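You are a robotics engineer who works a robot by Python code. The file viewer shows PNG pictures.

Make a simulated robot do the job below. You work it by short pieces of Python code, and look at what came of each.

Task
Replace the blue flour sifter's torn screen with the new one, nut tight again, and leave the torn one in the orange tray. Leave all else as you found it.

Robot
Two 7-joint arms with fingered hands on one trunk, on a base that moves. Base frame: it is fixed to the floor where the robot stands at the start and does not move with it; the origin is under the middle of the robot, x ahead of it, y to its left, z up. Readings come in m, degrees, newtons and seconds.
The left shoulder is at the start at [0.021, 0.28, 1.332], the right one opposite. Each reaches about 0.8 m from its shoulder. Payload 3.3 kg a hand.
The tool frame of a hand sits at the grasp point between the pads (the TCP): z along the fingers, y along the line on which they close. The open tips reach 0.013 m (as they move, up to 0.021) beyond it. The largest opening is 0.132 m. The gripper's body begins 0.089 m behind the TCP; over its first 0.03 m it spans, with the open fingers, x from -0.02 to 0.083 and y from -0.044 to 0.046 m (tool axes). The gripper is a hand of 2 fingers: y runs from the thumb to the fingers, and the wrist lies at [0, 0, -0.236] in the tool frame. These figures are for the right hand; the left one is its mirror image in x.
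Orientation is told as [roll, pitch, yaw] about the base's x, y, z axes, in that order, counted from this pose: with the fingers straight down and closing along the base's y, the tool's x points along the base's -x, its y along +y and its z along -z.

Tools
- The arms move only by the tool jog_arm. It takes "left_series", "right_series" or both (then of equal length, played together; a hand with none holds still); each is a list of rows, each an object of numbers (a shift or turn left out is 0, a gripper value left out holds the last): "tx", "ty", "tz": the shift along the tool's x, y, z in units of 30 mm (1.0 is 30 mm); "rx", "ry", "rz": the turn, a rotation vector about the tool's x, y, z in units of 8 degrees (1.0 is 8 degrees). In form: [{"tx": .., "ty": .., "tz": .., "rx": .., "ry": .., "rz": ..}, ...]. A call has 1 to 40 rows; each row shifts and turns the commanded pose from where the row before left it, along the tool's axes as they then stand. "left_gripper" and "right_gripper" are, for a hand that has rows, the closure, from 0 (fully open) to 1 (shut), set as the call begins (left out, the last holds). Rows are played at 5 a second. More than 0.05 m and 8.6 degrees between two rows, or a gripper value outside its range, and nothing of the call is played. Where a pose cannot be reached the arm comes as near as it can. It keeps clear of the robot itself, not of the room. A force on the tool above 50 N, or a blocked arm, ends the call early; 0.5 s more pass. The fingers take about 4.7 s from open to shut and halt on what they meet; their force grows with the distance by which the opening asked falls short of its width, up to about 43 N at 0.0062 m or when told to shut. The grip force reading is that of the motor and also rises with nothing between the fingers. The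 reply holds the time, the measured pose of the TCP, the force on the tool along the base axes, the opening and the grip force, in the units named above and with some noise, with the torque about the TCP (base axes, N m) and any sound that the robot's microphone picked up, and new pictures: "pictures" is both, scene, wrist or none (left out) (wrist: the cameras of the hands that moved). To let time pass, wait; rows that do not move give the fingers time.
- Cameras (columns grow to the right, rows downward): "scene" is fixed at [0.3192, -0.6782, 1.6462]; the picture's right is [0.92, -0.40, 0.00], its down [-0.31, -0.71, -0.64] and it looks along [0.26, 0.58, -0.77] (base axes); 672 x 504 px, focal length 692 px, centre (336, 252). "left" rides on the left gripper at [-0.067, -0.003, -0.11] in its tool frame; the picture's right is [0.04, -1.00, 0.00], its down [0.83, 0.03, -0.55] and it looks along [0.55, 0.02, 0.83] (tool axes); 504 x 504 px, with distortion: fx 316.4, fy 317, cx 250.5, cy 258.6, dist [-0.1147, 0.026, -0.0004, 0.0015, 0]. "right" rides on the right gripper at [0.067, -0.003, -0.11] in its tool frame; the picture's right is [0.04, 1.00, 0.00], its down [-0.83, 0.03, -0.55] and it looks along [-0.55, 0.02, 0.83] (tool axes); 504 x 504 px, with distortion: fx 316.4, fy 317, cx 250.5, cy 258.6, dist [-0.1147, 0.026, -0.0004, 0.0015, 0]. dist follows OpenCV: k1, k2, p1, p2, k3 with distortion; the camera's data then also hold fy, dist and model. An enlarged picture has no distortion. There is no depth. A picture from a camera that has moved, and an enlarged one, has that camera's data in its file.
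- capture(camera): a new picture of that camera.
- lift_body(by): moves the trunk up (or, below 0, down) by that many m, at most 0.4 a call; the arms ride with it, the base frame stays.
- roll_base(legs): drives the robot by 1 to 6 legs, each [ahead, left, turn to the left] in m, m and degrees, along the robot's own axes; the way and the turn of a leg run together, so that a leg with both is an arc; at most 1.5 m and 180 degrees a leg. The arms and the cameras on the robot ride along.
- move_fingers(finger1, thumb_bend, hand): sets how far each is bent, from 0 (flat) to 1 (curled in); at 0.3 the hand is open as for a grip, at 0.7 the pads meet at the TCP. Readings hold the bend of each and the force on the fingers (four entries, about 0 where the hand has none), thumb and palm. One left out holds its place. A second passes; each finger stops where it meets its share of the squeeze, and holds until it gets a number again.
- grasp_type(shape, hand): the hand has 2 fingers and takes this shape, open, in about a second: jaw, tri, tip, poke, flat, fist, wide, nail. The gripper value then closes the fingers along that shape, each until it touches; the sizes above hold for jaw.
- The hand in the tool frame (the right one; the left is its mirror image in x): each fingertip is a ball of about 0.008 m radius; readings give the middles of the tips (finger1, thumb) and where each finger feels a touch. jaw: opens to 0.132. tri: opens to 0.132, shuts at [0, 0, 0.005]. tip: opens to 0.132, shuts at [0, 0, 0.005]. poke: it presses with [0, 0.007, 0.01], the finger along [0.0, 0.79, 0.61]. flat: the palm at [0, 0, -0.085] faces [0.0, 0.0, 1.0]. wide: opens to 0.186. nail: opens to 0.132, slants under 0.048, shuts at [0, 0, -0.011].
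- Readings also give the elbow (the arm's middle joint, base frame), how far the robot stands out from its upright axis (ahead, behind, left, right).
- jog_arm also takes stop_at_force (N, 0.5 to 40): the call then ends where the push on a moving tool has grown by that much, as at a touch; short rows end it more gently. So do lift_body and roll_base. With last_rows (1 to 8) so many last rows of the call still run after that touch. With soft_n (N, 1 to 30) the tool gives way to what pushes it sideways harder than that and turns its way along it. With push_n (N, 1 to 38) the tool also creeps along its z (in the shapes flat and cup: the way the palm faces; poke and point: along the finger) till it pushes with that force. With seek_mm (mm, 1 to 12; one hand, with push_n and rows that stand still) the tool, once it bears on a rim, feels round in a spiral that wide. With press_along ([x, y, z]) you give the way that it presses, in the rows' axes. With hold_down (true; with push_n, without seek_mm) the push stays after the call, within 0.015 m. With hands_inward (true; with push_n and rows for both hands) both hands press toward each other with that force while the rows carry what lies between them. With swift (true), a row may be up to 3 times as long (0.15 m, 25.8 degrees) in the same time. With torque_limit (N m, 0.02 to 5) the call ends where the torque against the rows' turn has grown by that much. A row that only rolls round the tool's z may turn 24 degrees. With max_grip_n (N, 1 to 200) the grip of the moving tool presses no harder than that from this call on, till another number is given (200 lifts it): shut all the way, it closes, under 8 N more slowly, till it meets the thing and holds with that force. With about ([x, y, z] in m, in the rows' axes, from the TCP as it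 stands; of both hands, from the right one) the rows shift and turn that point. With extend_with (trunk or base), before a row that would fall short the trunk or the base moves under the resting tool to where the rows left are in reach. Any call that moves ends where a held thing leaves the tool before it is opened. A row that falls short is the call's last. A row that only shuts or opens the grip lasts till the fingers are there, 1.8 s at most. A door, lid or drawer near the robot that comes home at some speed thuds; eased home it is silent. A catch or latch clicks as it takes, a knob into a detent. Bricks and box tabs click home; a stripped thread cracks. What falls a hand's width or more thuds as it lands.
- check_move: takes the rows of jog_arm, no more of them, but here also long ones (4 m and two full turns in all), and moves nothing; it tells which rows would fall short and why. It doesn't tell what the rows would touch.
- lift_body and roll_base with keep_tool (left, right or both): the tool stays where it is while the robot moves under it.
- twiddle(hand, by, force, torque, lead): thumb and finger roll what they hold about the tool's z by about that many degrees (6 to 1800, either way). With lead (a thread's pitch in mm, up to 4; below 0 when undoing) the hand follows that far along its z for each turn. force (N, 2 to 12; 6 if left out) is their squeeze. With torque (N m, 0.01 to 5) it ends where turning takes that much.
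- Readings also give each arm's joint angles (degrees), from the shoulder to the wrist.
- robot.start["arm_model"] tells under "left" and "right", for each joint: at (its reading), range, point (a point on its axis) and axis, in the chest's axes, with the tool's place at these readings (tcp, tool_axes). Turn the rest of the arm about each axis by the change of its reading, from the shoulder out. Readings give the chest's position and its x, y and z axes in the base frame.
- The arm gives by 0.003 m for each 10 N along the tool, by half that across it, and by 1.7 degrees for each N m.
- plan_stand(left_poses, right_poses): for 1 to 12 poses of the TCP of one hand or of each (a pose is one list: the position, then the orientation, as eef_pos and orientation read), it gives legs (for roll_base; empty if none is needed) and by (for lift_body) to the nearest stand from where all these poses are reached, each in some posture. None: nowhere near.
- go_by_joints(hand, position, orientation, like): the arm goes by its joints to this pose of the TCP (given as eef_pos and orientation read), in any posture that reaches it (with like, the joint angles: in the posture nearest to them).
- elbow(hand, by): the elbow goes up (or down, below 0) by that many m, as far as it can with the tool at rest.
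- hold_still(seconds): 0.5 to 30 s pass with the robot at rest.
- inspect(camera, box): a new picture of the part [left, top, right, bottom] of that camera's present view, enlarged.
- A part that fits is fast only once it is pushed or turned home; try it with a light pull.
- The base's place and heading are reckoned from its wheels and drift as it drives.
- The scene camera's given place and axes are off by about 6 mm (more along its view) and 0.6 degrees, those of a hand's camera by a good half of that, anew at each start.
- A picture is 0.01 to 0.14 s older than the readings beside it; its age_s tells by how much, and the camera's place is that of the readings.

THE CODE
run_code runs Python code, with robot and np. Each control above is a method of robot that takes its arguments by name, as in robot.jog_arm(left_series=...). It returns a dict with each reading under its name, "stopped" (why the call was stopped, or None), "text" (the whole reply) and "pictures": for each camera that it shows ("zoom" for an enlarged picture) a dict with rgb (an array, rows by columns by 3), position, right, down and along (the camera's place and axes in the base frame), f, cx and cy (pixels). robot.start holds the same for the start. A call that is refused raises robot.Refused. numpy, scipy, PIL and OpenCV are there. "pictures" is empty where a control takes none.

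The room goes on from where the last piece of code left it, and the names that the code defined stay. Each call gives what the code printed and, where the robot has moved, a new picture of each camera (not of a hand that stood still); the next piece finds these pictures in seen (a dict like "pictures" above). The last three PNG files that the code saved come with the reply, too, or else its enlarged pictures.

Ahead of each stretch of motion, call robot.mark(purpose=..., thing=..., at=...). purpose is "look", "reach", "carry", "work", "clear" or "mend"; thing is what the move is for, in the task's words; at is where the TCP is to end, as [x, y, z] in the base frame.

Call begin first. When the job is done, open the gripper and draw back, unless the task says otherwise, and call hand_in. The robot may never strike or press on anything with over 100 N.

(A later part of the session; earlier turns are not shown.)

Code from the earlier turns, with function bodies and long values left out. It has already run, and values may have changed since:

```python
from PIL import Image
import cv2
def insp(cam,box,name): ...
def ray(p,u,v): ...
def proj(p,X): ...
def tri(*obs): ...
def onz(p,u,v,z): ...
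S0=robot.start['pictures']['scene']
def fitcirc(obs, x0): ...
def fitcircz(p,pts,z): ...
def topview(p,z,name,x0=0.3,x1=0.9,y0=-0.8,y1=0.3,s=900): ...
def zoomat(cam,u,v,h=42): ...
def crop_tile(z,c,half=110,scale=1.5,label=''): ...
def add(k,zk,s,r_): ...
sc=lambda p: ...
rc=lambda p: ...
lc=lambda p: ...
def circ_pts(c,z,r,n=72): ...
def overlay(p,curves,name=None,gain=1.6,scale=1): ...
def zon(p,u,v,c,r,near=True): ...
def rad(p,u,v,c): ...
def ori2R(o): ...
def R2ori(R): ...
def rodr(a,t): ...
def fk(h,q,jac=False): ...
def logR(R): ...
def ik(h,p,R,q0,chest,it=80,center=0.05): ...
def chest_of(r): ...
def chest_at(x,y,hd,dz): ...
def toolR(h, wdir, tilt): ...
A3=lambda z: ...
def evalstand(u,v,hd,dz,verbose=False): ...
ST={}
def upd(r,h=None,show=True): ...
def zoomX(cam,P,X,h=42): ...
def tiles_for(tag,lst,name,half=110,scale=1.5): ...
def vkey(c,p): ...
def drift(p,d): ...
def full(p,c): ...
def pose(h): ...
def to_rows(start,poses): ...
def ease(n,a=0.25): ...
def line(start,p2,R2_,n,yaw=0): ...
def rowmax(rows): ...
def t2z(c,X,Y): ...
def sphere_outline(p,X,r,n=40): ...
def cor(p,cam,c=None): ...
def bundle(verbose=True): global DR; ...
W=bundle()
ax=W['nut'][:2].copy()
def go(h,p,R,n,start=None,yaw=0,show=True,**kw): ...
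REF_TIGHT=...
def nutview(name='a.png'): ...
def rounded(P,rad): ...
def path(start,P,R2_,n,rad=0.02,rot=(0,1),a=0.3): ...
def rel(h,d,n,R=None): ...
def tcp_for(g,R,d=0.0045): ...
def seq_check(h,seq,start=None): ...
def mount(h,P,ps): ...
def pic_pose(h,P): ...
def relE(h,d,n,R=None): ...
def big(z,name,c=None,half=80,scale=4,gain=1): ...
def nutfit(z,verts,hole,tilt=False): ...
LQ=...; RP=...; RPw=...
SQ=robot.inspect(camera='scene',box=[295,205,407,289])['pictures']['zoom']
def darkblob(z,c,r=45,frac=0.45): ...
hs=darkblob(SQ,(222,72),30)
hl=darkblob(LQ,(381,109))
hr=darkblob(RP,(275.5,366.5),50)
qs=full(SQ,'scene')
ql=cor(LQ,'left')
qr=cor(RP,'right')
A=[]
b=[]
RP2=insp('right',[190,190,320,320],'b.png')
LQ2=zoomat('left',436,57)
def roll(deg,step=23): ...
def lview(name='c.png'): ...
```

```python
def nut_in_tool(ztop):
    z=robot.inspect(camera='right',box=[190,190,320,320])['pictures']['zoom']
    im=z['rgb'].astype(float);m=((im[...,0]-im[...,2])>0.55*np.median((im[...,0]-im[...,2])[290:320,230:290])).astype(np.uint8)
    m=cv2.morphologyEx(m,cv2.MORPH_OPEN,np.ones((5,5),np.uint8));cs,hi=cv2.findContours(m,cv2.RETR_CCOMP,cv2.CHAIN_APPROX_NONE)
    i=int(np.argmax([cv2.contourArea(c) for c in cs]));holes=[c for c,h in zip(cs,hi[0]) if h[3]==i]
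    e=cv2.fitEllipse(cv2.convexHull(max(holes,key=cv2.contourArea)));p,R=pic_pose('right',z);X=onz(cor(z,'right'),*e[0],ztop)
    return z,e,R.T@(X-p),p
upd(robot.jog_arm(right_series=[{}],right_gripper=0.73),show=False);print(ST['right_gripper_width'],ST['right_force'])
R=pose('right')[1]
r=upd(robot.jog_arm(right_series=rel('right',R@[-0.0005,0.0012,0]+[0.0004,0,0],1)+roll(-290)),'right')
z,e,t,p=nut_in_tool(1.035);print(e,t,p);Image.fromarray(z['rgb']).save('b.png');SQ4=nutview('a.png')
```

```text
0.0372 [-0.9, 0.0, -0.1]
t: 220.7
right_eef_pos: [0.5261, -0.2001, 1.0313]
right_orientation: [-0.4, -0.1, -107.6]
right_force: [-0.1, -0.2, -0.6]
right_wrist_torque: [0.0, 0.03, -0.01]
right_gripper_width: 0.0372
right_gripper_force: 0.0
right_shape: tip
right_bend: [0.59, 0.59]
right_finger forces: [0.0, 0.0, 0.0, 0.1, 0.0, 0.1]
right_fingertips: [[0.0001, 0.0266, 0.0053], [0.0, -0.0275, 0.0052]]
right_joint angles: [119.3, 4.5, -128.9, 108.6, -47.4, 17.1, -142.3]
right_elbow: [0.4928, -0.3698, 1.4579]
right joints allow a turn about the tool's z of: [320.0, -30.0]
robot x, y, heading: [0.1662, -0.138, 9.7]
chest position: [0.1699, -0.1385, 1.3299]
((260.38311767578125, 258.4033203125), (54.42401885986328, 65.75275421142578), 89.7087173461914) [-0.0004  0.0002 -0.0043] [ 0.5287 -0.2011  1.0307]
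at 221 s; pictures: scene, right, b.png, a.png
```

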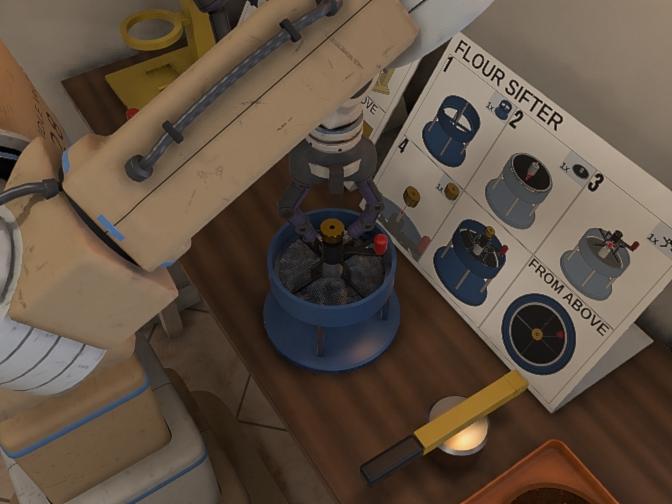

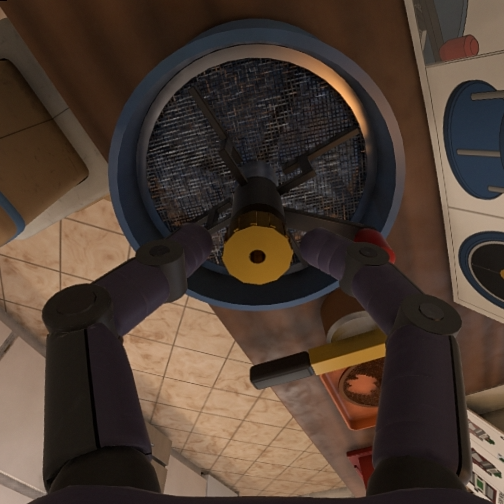

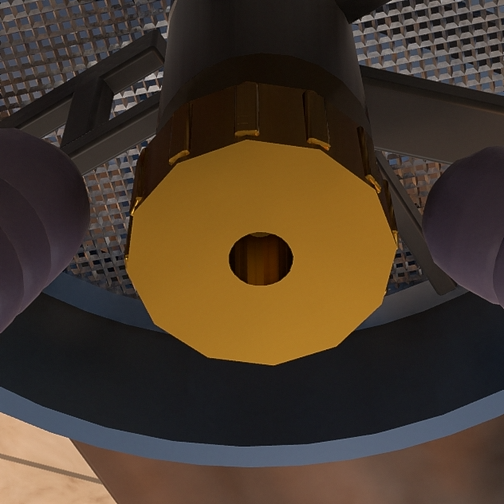

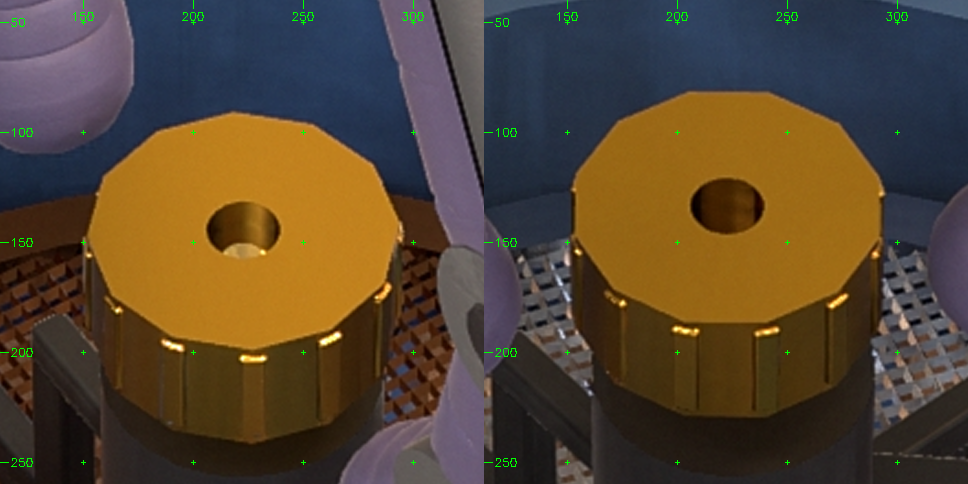

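```python
h0=darkblob(REF_TIGHT['S1'],(222,145),30,0.55);print(h0)
def brief(tag): print(tag,'t',ST['t'],ST['right_eef_pos'],ST['right_orientation'],'F',ST['right_force'],'T',ST['right_wrist_torque'],'w',ST['right_gripper_width'],'q7',ST['right_joint angles'][6],ST['stopped'])
def stroke(deg,lim=0.2,f=22,shift=None):
    upd(robot.jog_arm(right_series=[{}] if shift is None else [shift,{},{},{},{}],right_gripper=1.0,max_grip_n=f),show=False);brief('grip')
    r=upd(robot.jog_arm(right_series=roll(deg),torque_limit=lim),show=False);brief('turn');return r['stopped']
def windback(deg):
    upd(robot.jog_arm(right_series=[{}],right_gripper=0.73),show=False);assert ST['right_gripper_width']>0.033
    upd(robot.jog_arm(right_series=roll(-deg)),show=False);brief('back')
for i in range(2):
    if stroke(290): break
    if np.linalg.norm(ST['right_force'])>9: break
    windback(290)
    z,e,t,p=nut_in_tool(1.035-0.0008*(i+1));print(e,t,p)
    if np.linalg.norm(t[:2])>0.0013: break
Image.fromarray(z['rgb']).save('b.png');SQ5=nutview('a.png')
```

```text
(array([222.1198, 144.397 ]), (26.367971420288086, 34.69963455200195))
grip t 222.8 [0.526, -0.2001, 1.0309] [-0.3, -0.1, -107.9] F [-0.3, 1.5, -0.5] T [0.01, -0.01, -0.02] w 0.0224 q7 -142.0 None
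turn t 226.5 [0.5262, -0.2005, 1.0311] [-0.2, 0.4, -37.9] F [0.0, 2.5, -2.9] T [0.02, 0.0, 0.03] w 0.0206 q7 141.8 None
back t 231.3 [0.529, -0.201, 1.0315] [-0.3, 0.0, -107.3] F [-0.4, 0.3, -0.3] T [-0.03, 0.02, 0.02] w 0.037 q7 -142.5 None
((261.9609375, 254.1106414794922), (54.12472915649414, 65.33486938476562), 88.25386047363281) [-0.0003  0.0004 -0.0035] [ 0.5278 -0.2008  1.0307]
grip t 232.8 [0.5288, -0.2009, 1.031] [-0.4, 0.1, -107.7] F [0.3, 1.3, 0.3] T [-0.03, -0.01, 0.01] w 0.0239 q7 -142.3 None
turn t 236.0 [0.5291, -0.2008, 1.0308] [-0.1, 0.1, -37.7] F [-0.1, 0.9, 0.5] T [0.02, -0.03, 0.02] w 0.0227 q7 141.5 None
back t 240.1 [0.5284, -0.2014, 1.0328] [-0.2, 0.0, -107.6] F [0.6, 0.4, 0.1] T [0.03, 0.01, 0.01] w 0.0352 q7 -142.4 None
((258.6940002441406, 249.38404846191406), (54.01292037963867, 64.6177978515625), 88.73297119140625) [-0.0005  0.0001 -0.0024] [ 0.5282 -0.2009  1.031 ]
at 240 s; pictures: scene, b.png, a.png
```

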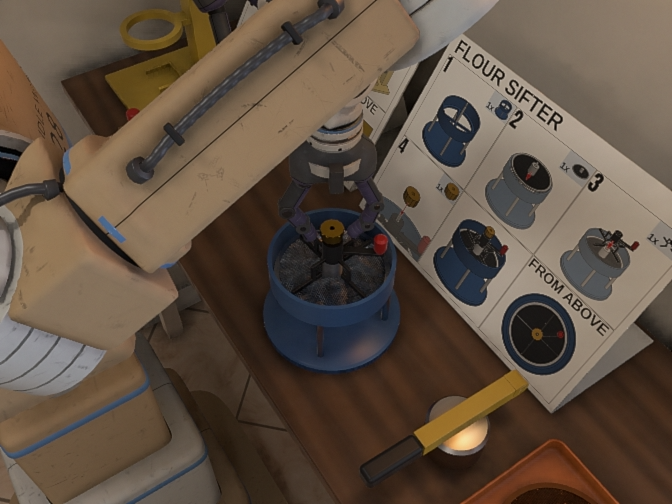

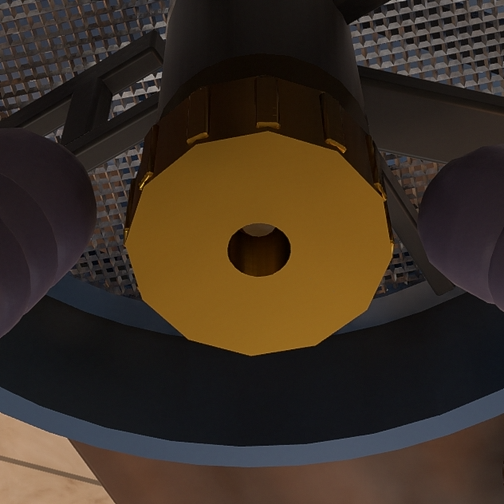

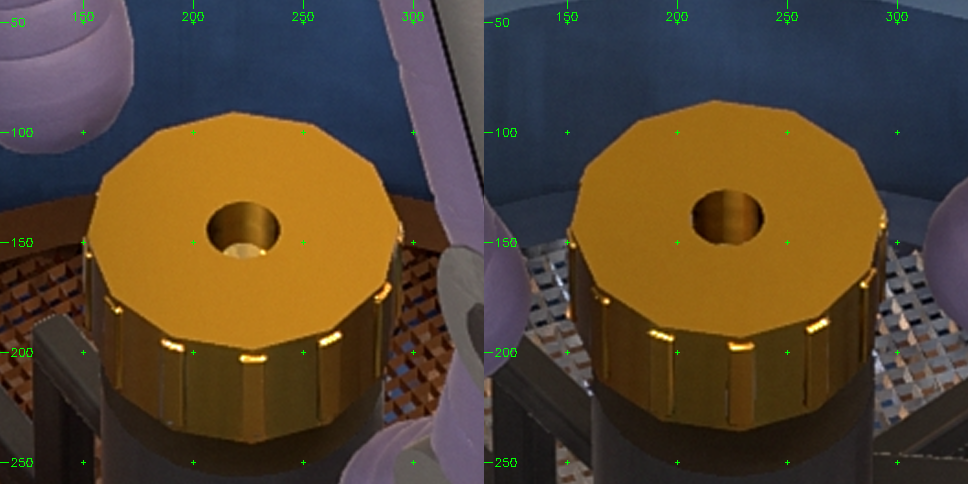

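```python
print((h0[0][1]-darkblob(SQ5,(222,139),30,0.55)[0][1])/3.39)
if not stroke(305):
    windback(320)
    z,e,t,p=nut_in_tool(1.0325);print(e,t,p)
    Image.fromarray(z['rgb']).save('b.png');SQ6=nutview('a.png');print((h0[0][1]-darkblob(SQ6,(222,142),30,0.55)[0][1])/3.39)
```

```text
1.6429473516863706
grip t 241.3 [0.5284, -0.2016, 1.0322] [-0.2, 0.0, -107.9] F [-0.2, -0.1, -0.4] T [0.0, -0.03, -0.07] w 0.0212 q7 -142.2 None
turn t 244.6 [0.5285, -0.2012, 1.0301] [-0.1, -0.1, -52.9] F [1.2, 1.1, 0.1] T [0.02, -0.05, 0.04] w 0.0207 q7 156.1 None
back t 249.0 [0.5279, -0.2005, 1.0316] [-0.2, -0.2, -92.7] F [0.0, -0.6, -0.3] T [-0.02, 0.05, 0.0] w 0.0355 q7 -155.9 None
((260.69793701171875, 243.6700897216797), (54.30705642700195, 64.7223129272461), 90.54938507080078) [-0.0005  0.0003 -0.0013] [ 0.5287 -0.203   1.0312]
0.807011584616692
at 249 s; pictures: scene, right, b.png, a.png
```

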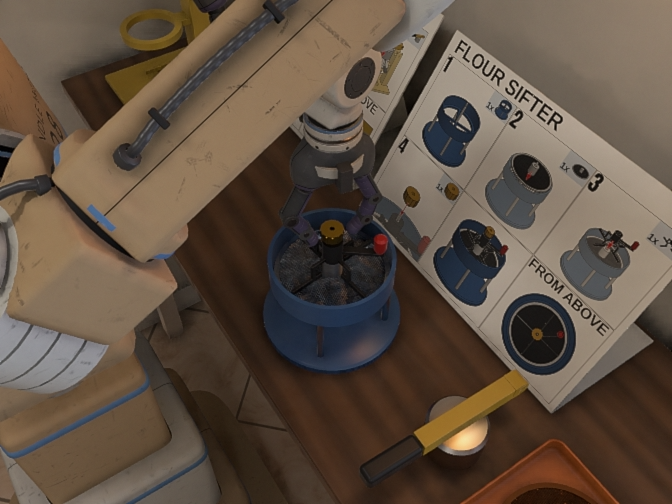

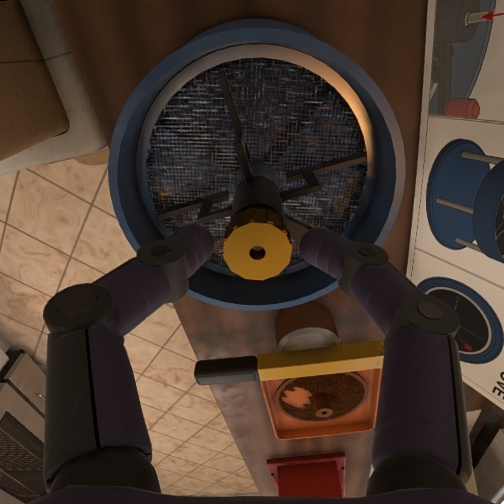

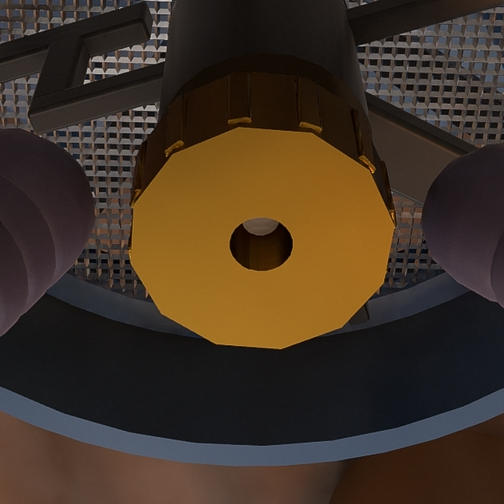

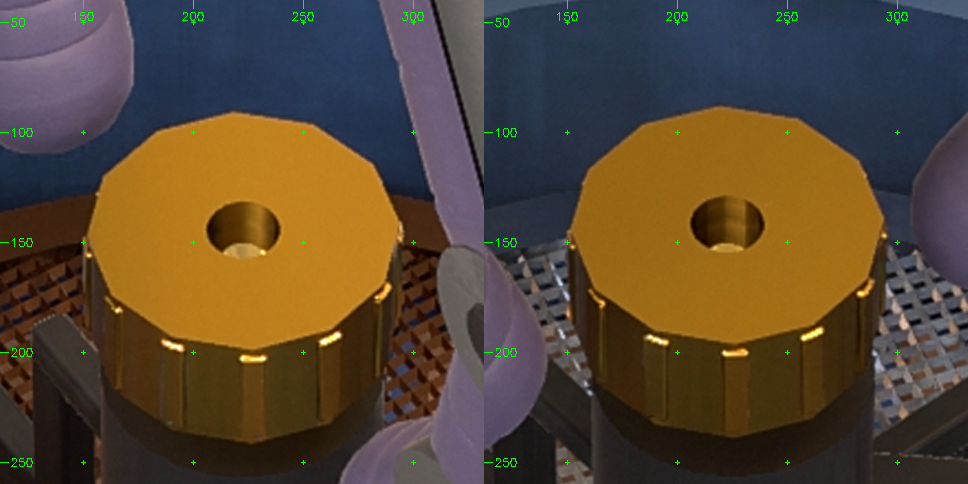

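```python
upd(robot.jog_arm(right_series=[{}],right_gripper=1.0,max_grip_n=35),show=False);brief('grip');yaw0=ST['right_orientation'][2]
RQ0=insp('right',[190,190,320,320],'a.png')
r=upd(robot.jog_arm(right_series=roll(210,21)+roll(72,6),torque_limit=0.22),'right');print('turned',(yaw0-ST['right_orientation'][2])%360)
RQ1=insp('right',[190,190,320,320],'b.png');LQ4=lview()
```

```text
grip t 250.9 [0.5279, -0.2006, 1.0311] [-0.2, -0.2, -92.7] F [-2.2, 1.3, -0.3] T [-0.01, -0.05, -0.01] w 0.0233 q7 -155.8 None
t: 256.3
right_eef_pos: [0.5281, -0.2003, 1.0311]
right_orientation: [-0.1, 0.1, -14.4]
right_force: [1.5, 0.1, -1.9]
right_wrist_torque: [-0.02, 0.0, 0.1]
right_gripper_width: 0.0226
right_gripper_force: 34.7
right_shape: tip
right_bend: [0.64, 0.63]
right_finger forces: [30.9, 0.0, 0.0, 0.0, 30.8, 0.1]
right_fingertips: [[-0.0003, 0.0178, 0.0044], [0.0005, -0.017, 0.0025]]
right_touch: [[-0.0001, 0.0128, 0.0044], [-0.0001, -0.0117, 0.0028]]
right_joint angles: [107.6, 10.7, -111.6, 106.7, -67.8, 11.0, 119.0]
right_elbow: [0.5147, -0.3943, 1.4078]
right joints allow a turn about the tool's z of: [50.0, -300.0]
robot x, y, heading: [0.1662, -0.138, 9.7]
chest position: [0.1728, -0.1375, 1.3284]
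turned 281.7
at 256 s; pictures: scene, right, a.png, b.png, c.png
```

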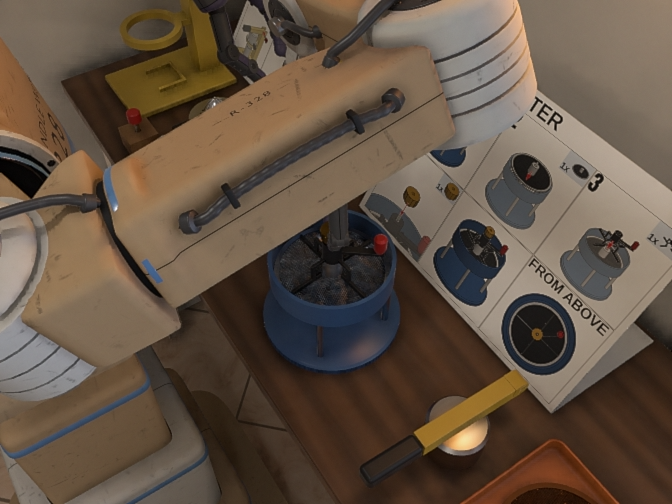

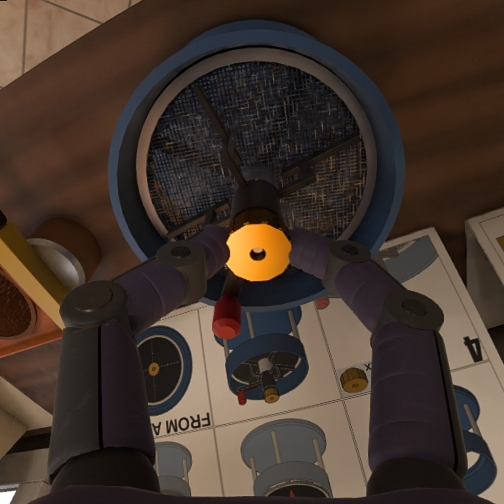

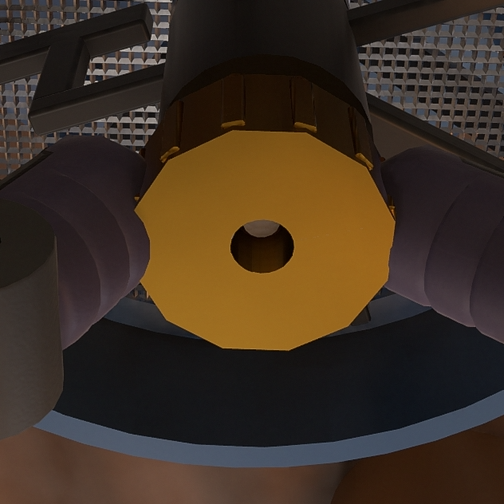

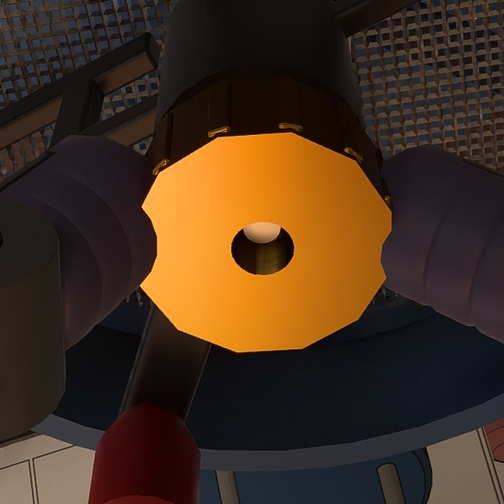

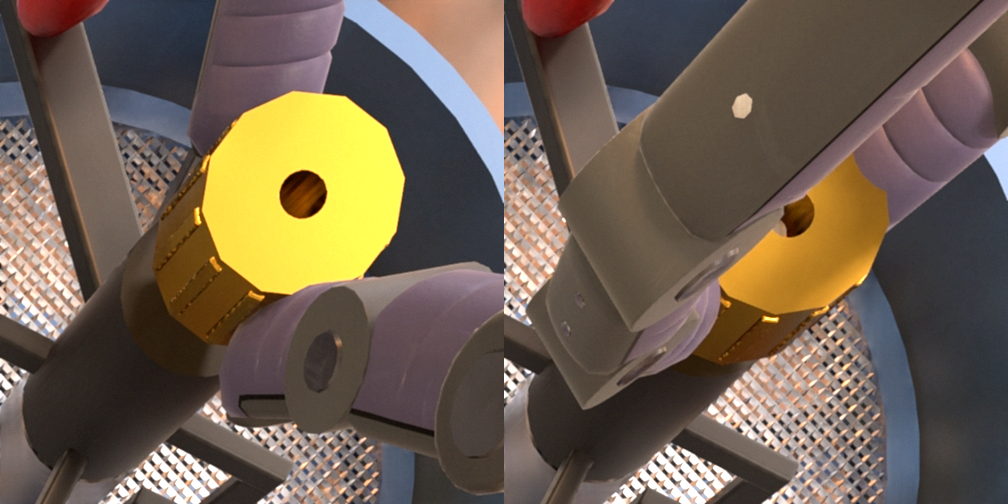

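```python
r=upd(robot.jog_arm(right_series=roll(24,3),torque_limit=0.28),'right');print('turned',(yaw0-ST['right_orientation'][2])%360)
RQ2=insp('right',[190,190,320,320],'b.png');SQ7=nutview('a.png');Sn7=insp('scene',[250,170,420,385],'c.png')
```

```text
t: 258.9
right_eef_pos: [0.5279, -0.2001, 1.0316]
right_orientation: [-0.1, 0.1, -38.1]
right_force: [0.7, -0.3, 0.2]
right_wrist_torque: [0.02, -0.01, 0.31]
right_gripper_width: 0.0227
right_gripper_force: 34.5
right_shape: tip
right_bend: [0.64, 0.63]
right_finger forces: [32.4, 0.0, 0.1, 0.2, 32.3, 0.0]
right_fingertips: [[0.0002, 0.0183, 0.004], [0.0005, -0.017, 0.0025]]
right_touch: [[0.0003, 0.0145, 0.0042], [-0.0005, -0.0124, 0.0026]]
right_joint angles: [105.4, 11.5, -108.4, 106.2, -71.2, 10.0, 141.6]
right_elbow: [0.5161, -0.3964, 1.3967]
right joints allow a turn about the tool's z of: [30.0, -320.0]
robot x, y, heading: [0.1662, -0.138, 9.7]
chest position: [0.1728, -0.1373, 1.3285]
turned 305.4
at 259 s; pictures: scene, right, b.png, a.png, c.png
```

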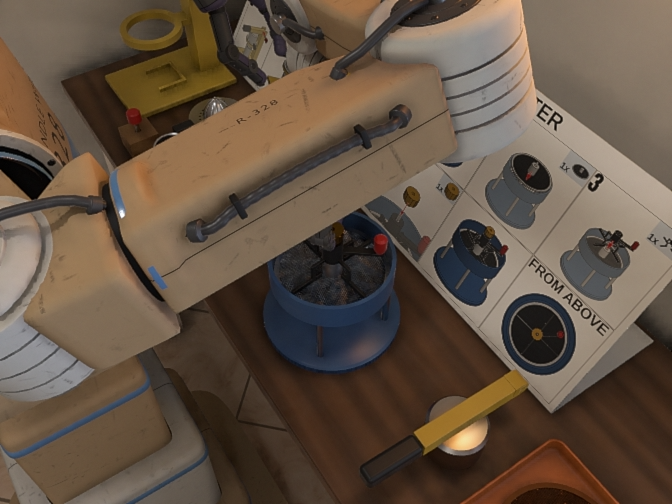

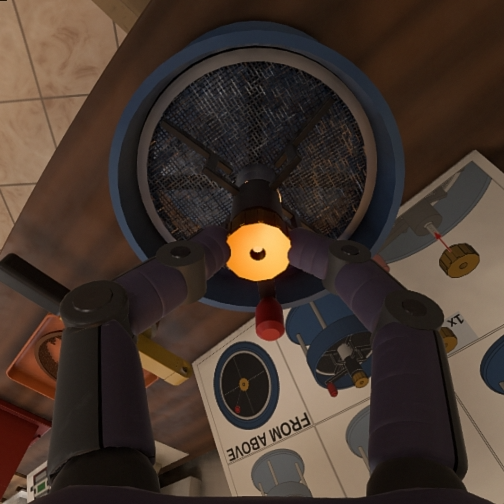

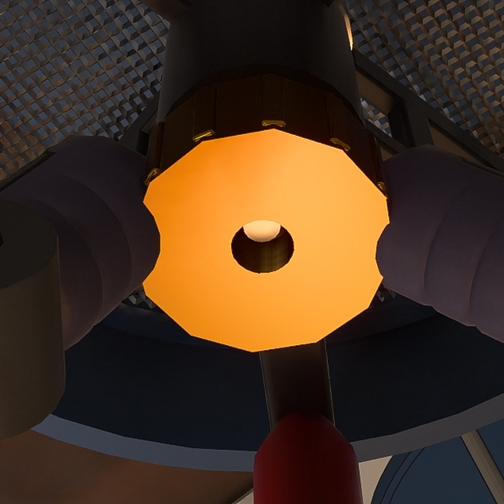

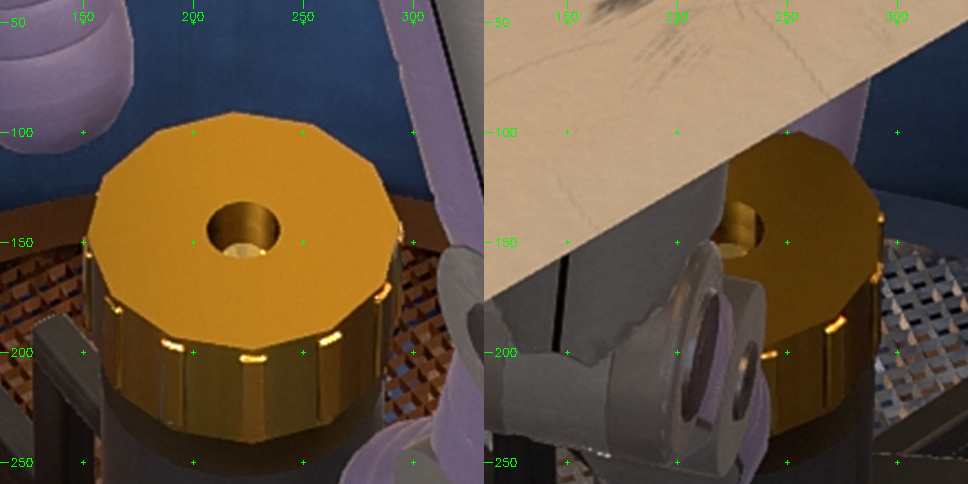

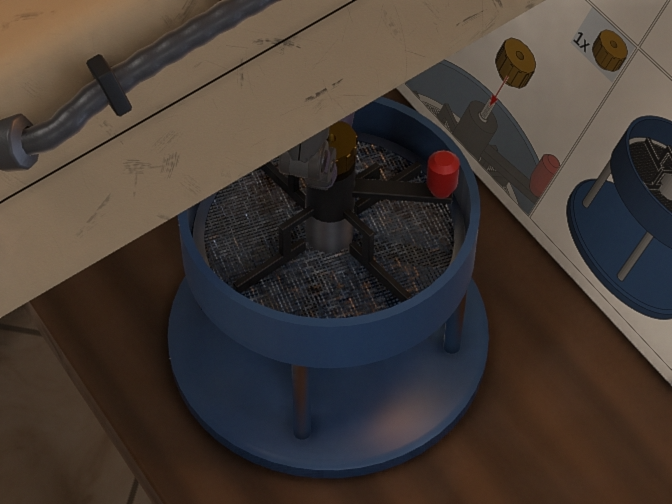

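```python
r=upd(robot.jog_arm(right_series=roll(15,3),torque_limit=0.16),'right');print('turned',(yaw0-ST['right_orientation'][2])%360)
RQ3=insp('right',[190,190,320,320],'b.png');SQ8=nutview('a.png');Sn8=insp('scene',[250,170,420,385],'c.png')
```

```text
t: 260.0
right_eef_pos: [0.5279, -0.2002, 1.0318]
right_orientation: [-0.2, 0.3, -44.6]
right_force: [1.4, -0.3, -0.3]
right_wrist_torque: [0.02, -0.02, 0.37]
right_gripper_width: 0.0228
right_gripper_force: 34.9
right_shape: tip
right_bend: [0.64, 0.63]
right_finger forces: [35.8, 0.2, 0.0, 0.0, 36.1, 0.1]
right_fingertips: [[0.0002, 0.0183, 0.004], [0.0001, -0.0182, 0.0037]]
right_touch: [[-0.0014, 0.014, 0.0046], [0.0012, -0.0132, 0.003]]
right_joint angles: [105.3, 11.6, -108.6, 105.8, -71.0, 10.1, 147.7]
right_elbow: [0.5189, -0.3991, 1.3993]
right joints allow a turn about the tool's z of: [20.0, -330.0]
robot x, y, heading: [0.1662, -0.138, 9.6]
chest position: [0.1695, -0.1371, 1.3305]
stopped in row 4 (right hand): the torque grew by the amount asked; the commanded pose is now the measured one
turned 311.9
at 260 s; pictures: scene, right, b.png, a.png, c.png
```

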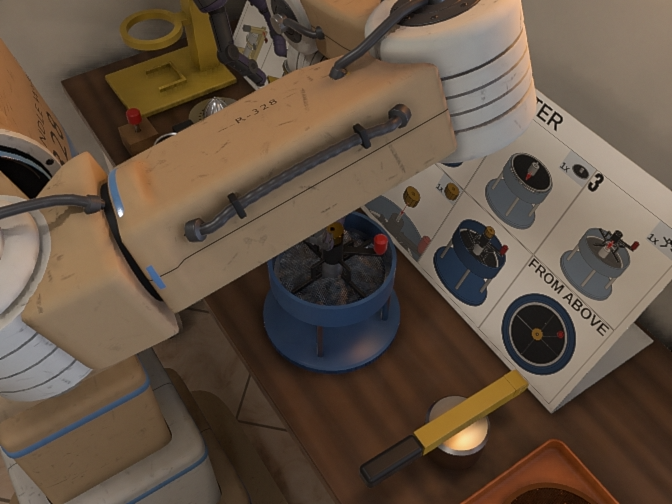

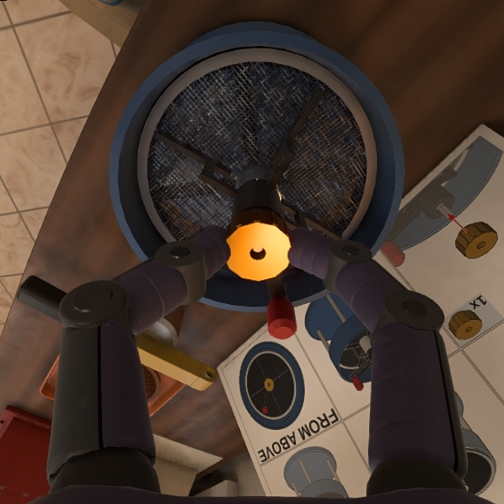

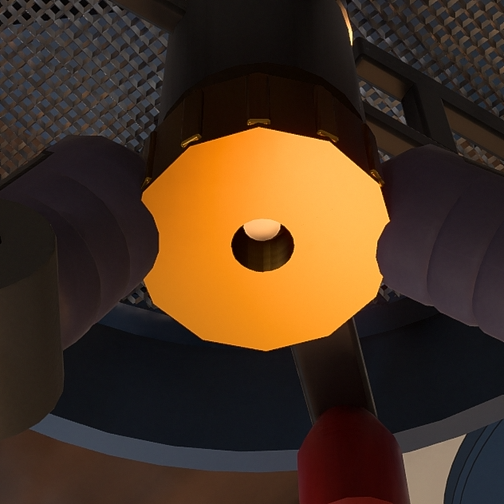

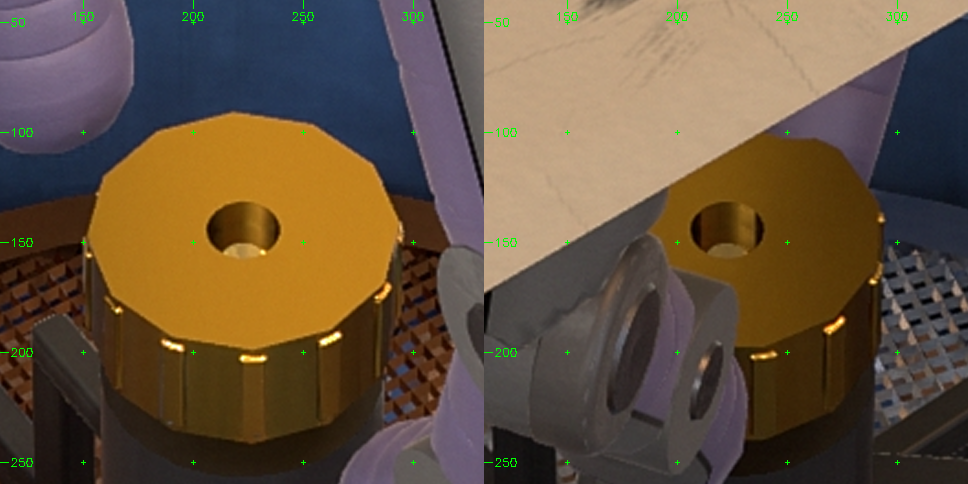

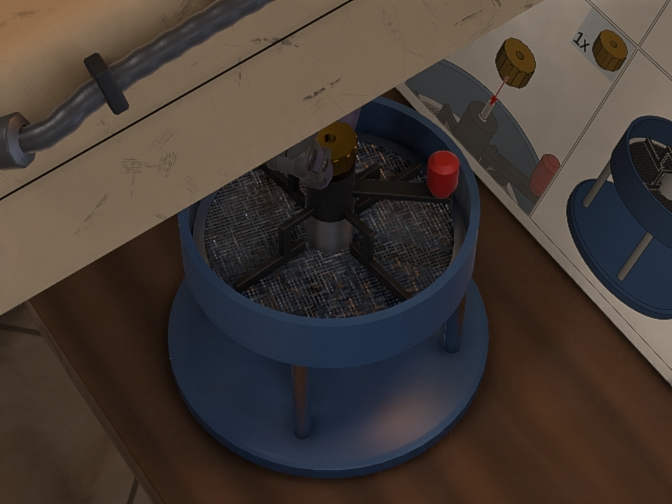

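```python
END=np.array([0.50,-0.28,1.17])
robot.mark(purpose='clear',thing='nut and flour sifter',at=[float(v) for v in END])
upd(robot.jog_arm(right_series=[{}],right_gripper=0.72),show=False);brief('open');assert ST['right_gripper_width']>0.033
s=pose('right');pr=path(s,[np.r_[s[0][:2],1.10],END],s[1],10,rad=0.035);rr=to_rows(s,pr)
c=robot.check_move(right_series=rr);print(c['text'])
if 'every row' in c['text']:
    r=upd(robot.jog_arm(right_series=rr,right_gripper=0.35))
    z=insp('left',[285,0,504,219],'a.png');z=insp('left',[385,5,490,110],'b.png')
```

```text
open t 261.6 [0.5269, -0.2008, 1.0306] [-0.2, 0.2, -45.3] F [-0.4, -0.2, -0.3] T [0.01, 0.0, 0.0] w 0.0376 q7 148.4 None
every row is in reach
right fingertips at the last pose, as now bent (base frame): [[0.52, -0.261, 1.164], [0.482, -0.299, 1.165]]
t: 264.1
left_eef_pos: [0.5293, 0.0016, 1.1352]
left_orientation: [0.4, -30.4, -45.0]
left_force: [-0.5, 0.5, -1.1]
left_wrist_torque: [0.01, 0.0, 0.01]
left_gripper_width: 0.0451
left_gripper_force: 0.1
left_shape: jaw
left_bend: [0.57, 0.56]
left_finger forces: [0.1, 0.0, 0.1, 0.1, 0.1, 0.0]
left_fingertips: [[0.0004, 0.0296, 0.0054], [0.0, -0.0309, 0.0031]]
left_joint angles: [113.1, 29.5, -100.1, 124.2, -57.3, -3.7, -137.4]
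left_elbow: [0.3645, 0.3017, 1.4304]
right_eef_pos: [0.5009, -0.2807, 1.1689]
right_orientation: [-0.2, 0.2, -45.3]
right_force: [0.1, 0.4, -0.3]
right_wrist_torque: [0.01, 0.0, 0.0]
right_gripper_width: 0.0822
right_gripper_force: 0.0
right_shape: tip
right_bend: [0.44, 0.45]
right_finger forces: [0.0, 0.0, 0.0, 0.0, 0.0, 0.1]
right_fingertips: [[-0.0003, 0.0514, 0.0048], [-0.0004, -0.0514, 0.0054]]
right_joint angles: [132.6, 27.7, -107.6, 123.6, -71.2, 32.7, 150.5]
right_elbow: [0.4555, -0.4894, 1.5023]
right joints allow a turn about the tool's z of: [20.0, -320.0]
robot x, y, heading: [0.1662, -0.138, 9.6]
chest position: [0.1698, -0.1381, 1.3297]
at 264 s; pictures: scene, right, a.png, b.png
```

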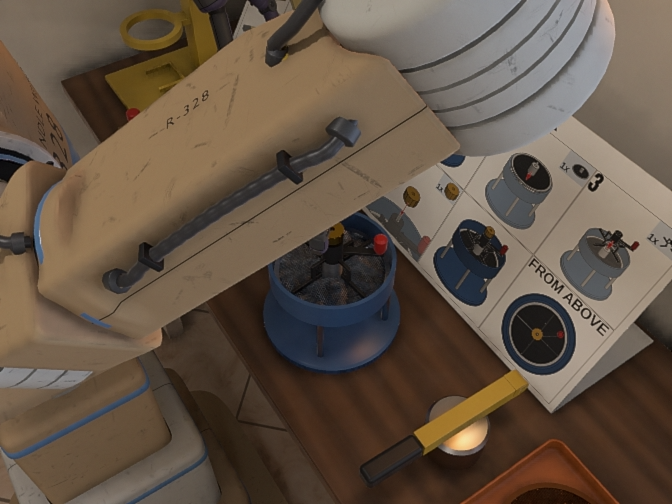

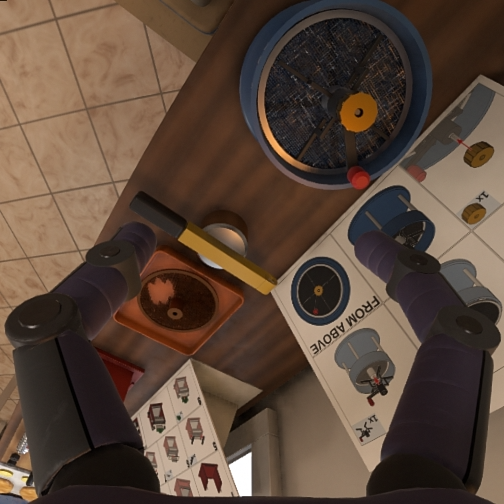

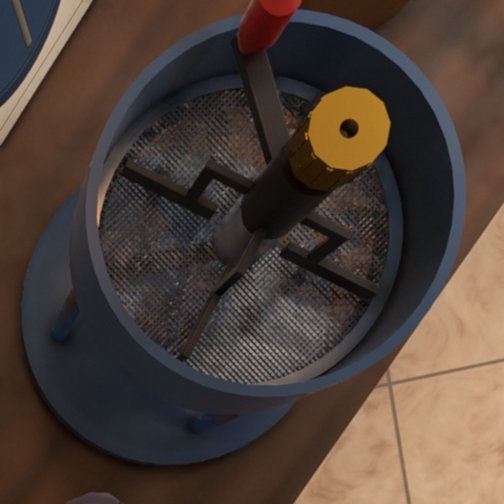

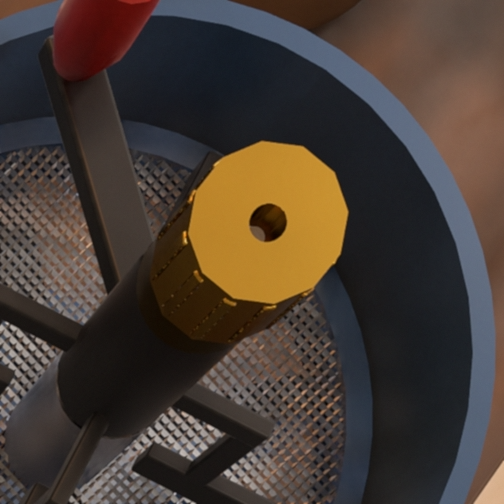

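```python
z=insp('right',[105,225,255,375],'a.png');z=nutview('b.png')
LZ=robot.capture(camera='left')['pictures']['left'];q=cor(LZ,'left');s0=full(S0,'scene')
overlay(q,[circ_pts(W['cup'][:2],W['cup'][2],0.027),W['mancorner'][None],circ_pts(ax,0.9824,0.0794)],'c.png');
```

```text
at 264 s; pictures: a.png, b.png, c.png
```

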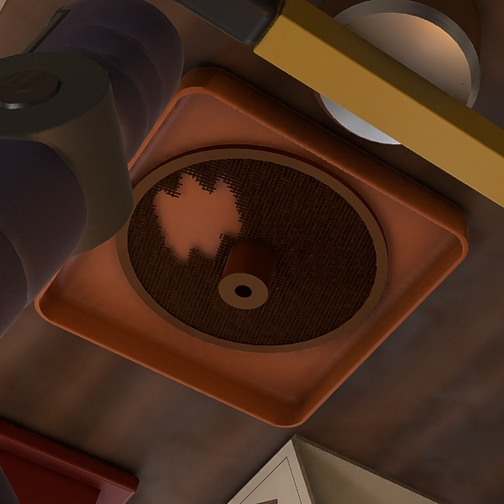

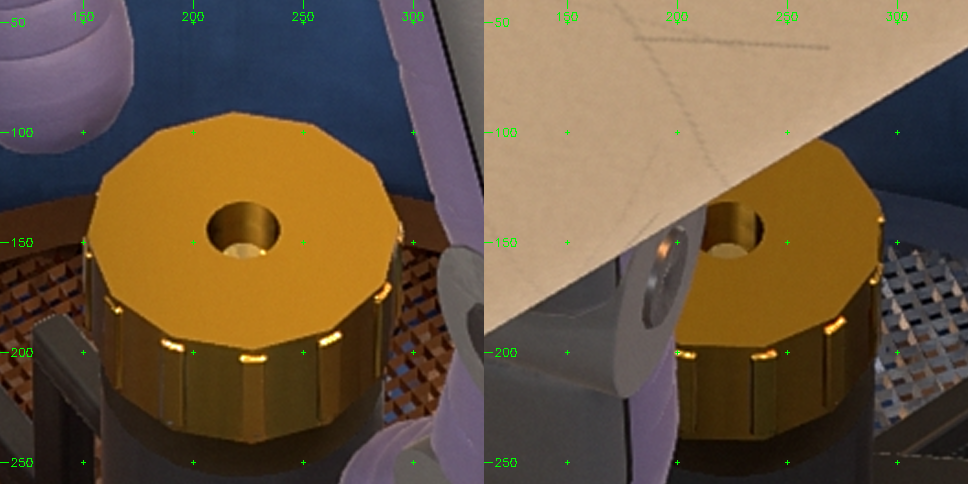

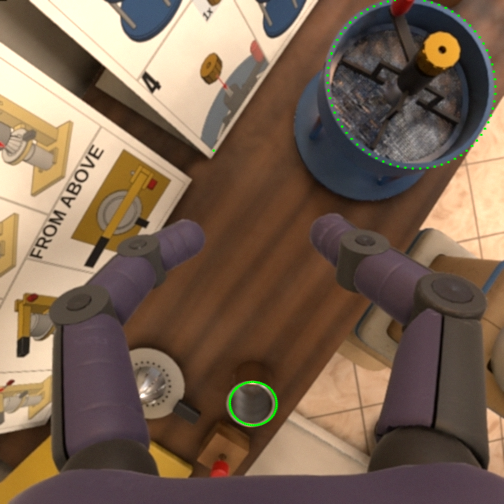

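Request:
hand_in()

```text
Handed in.
```

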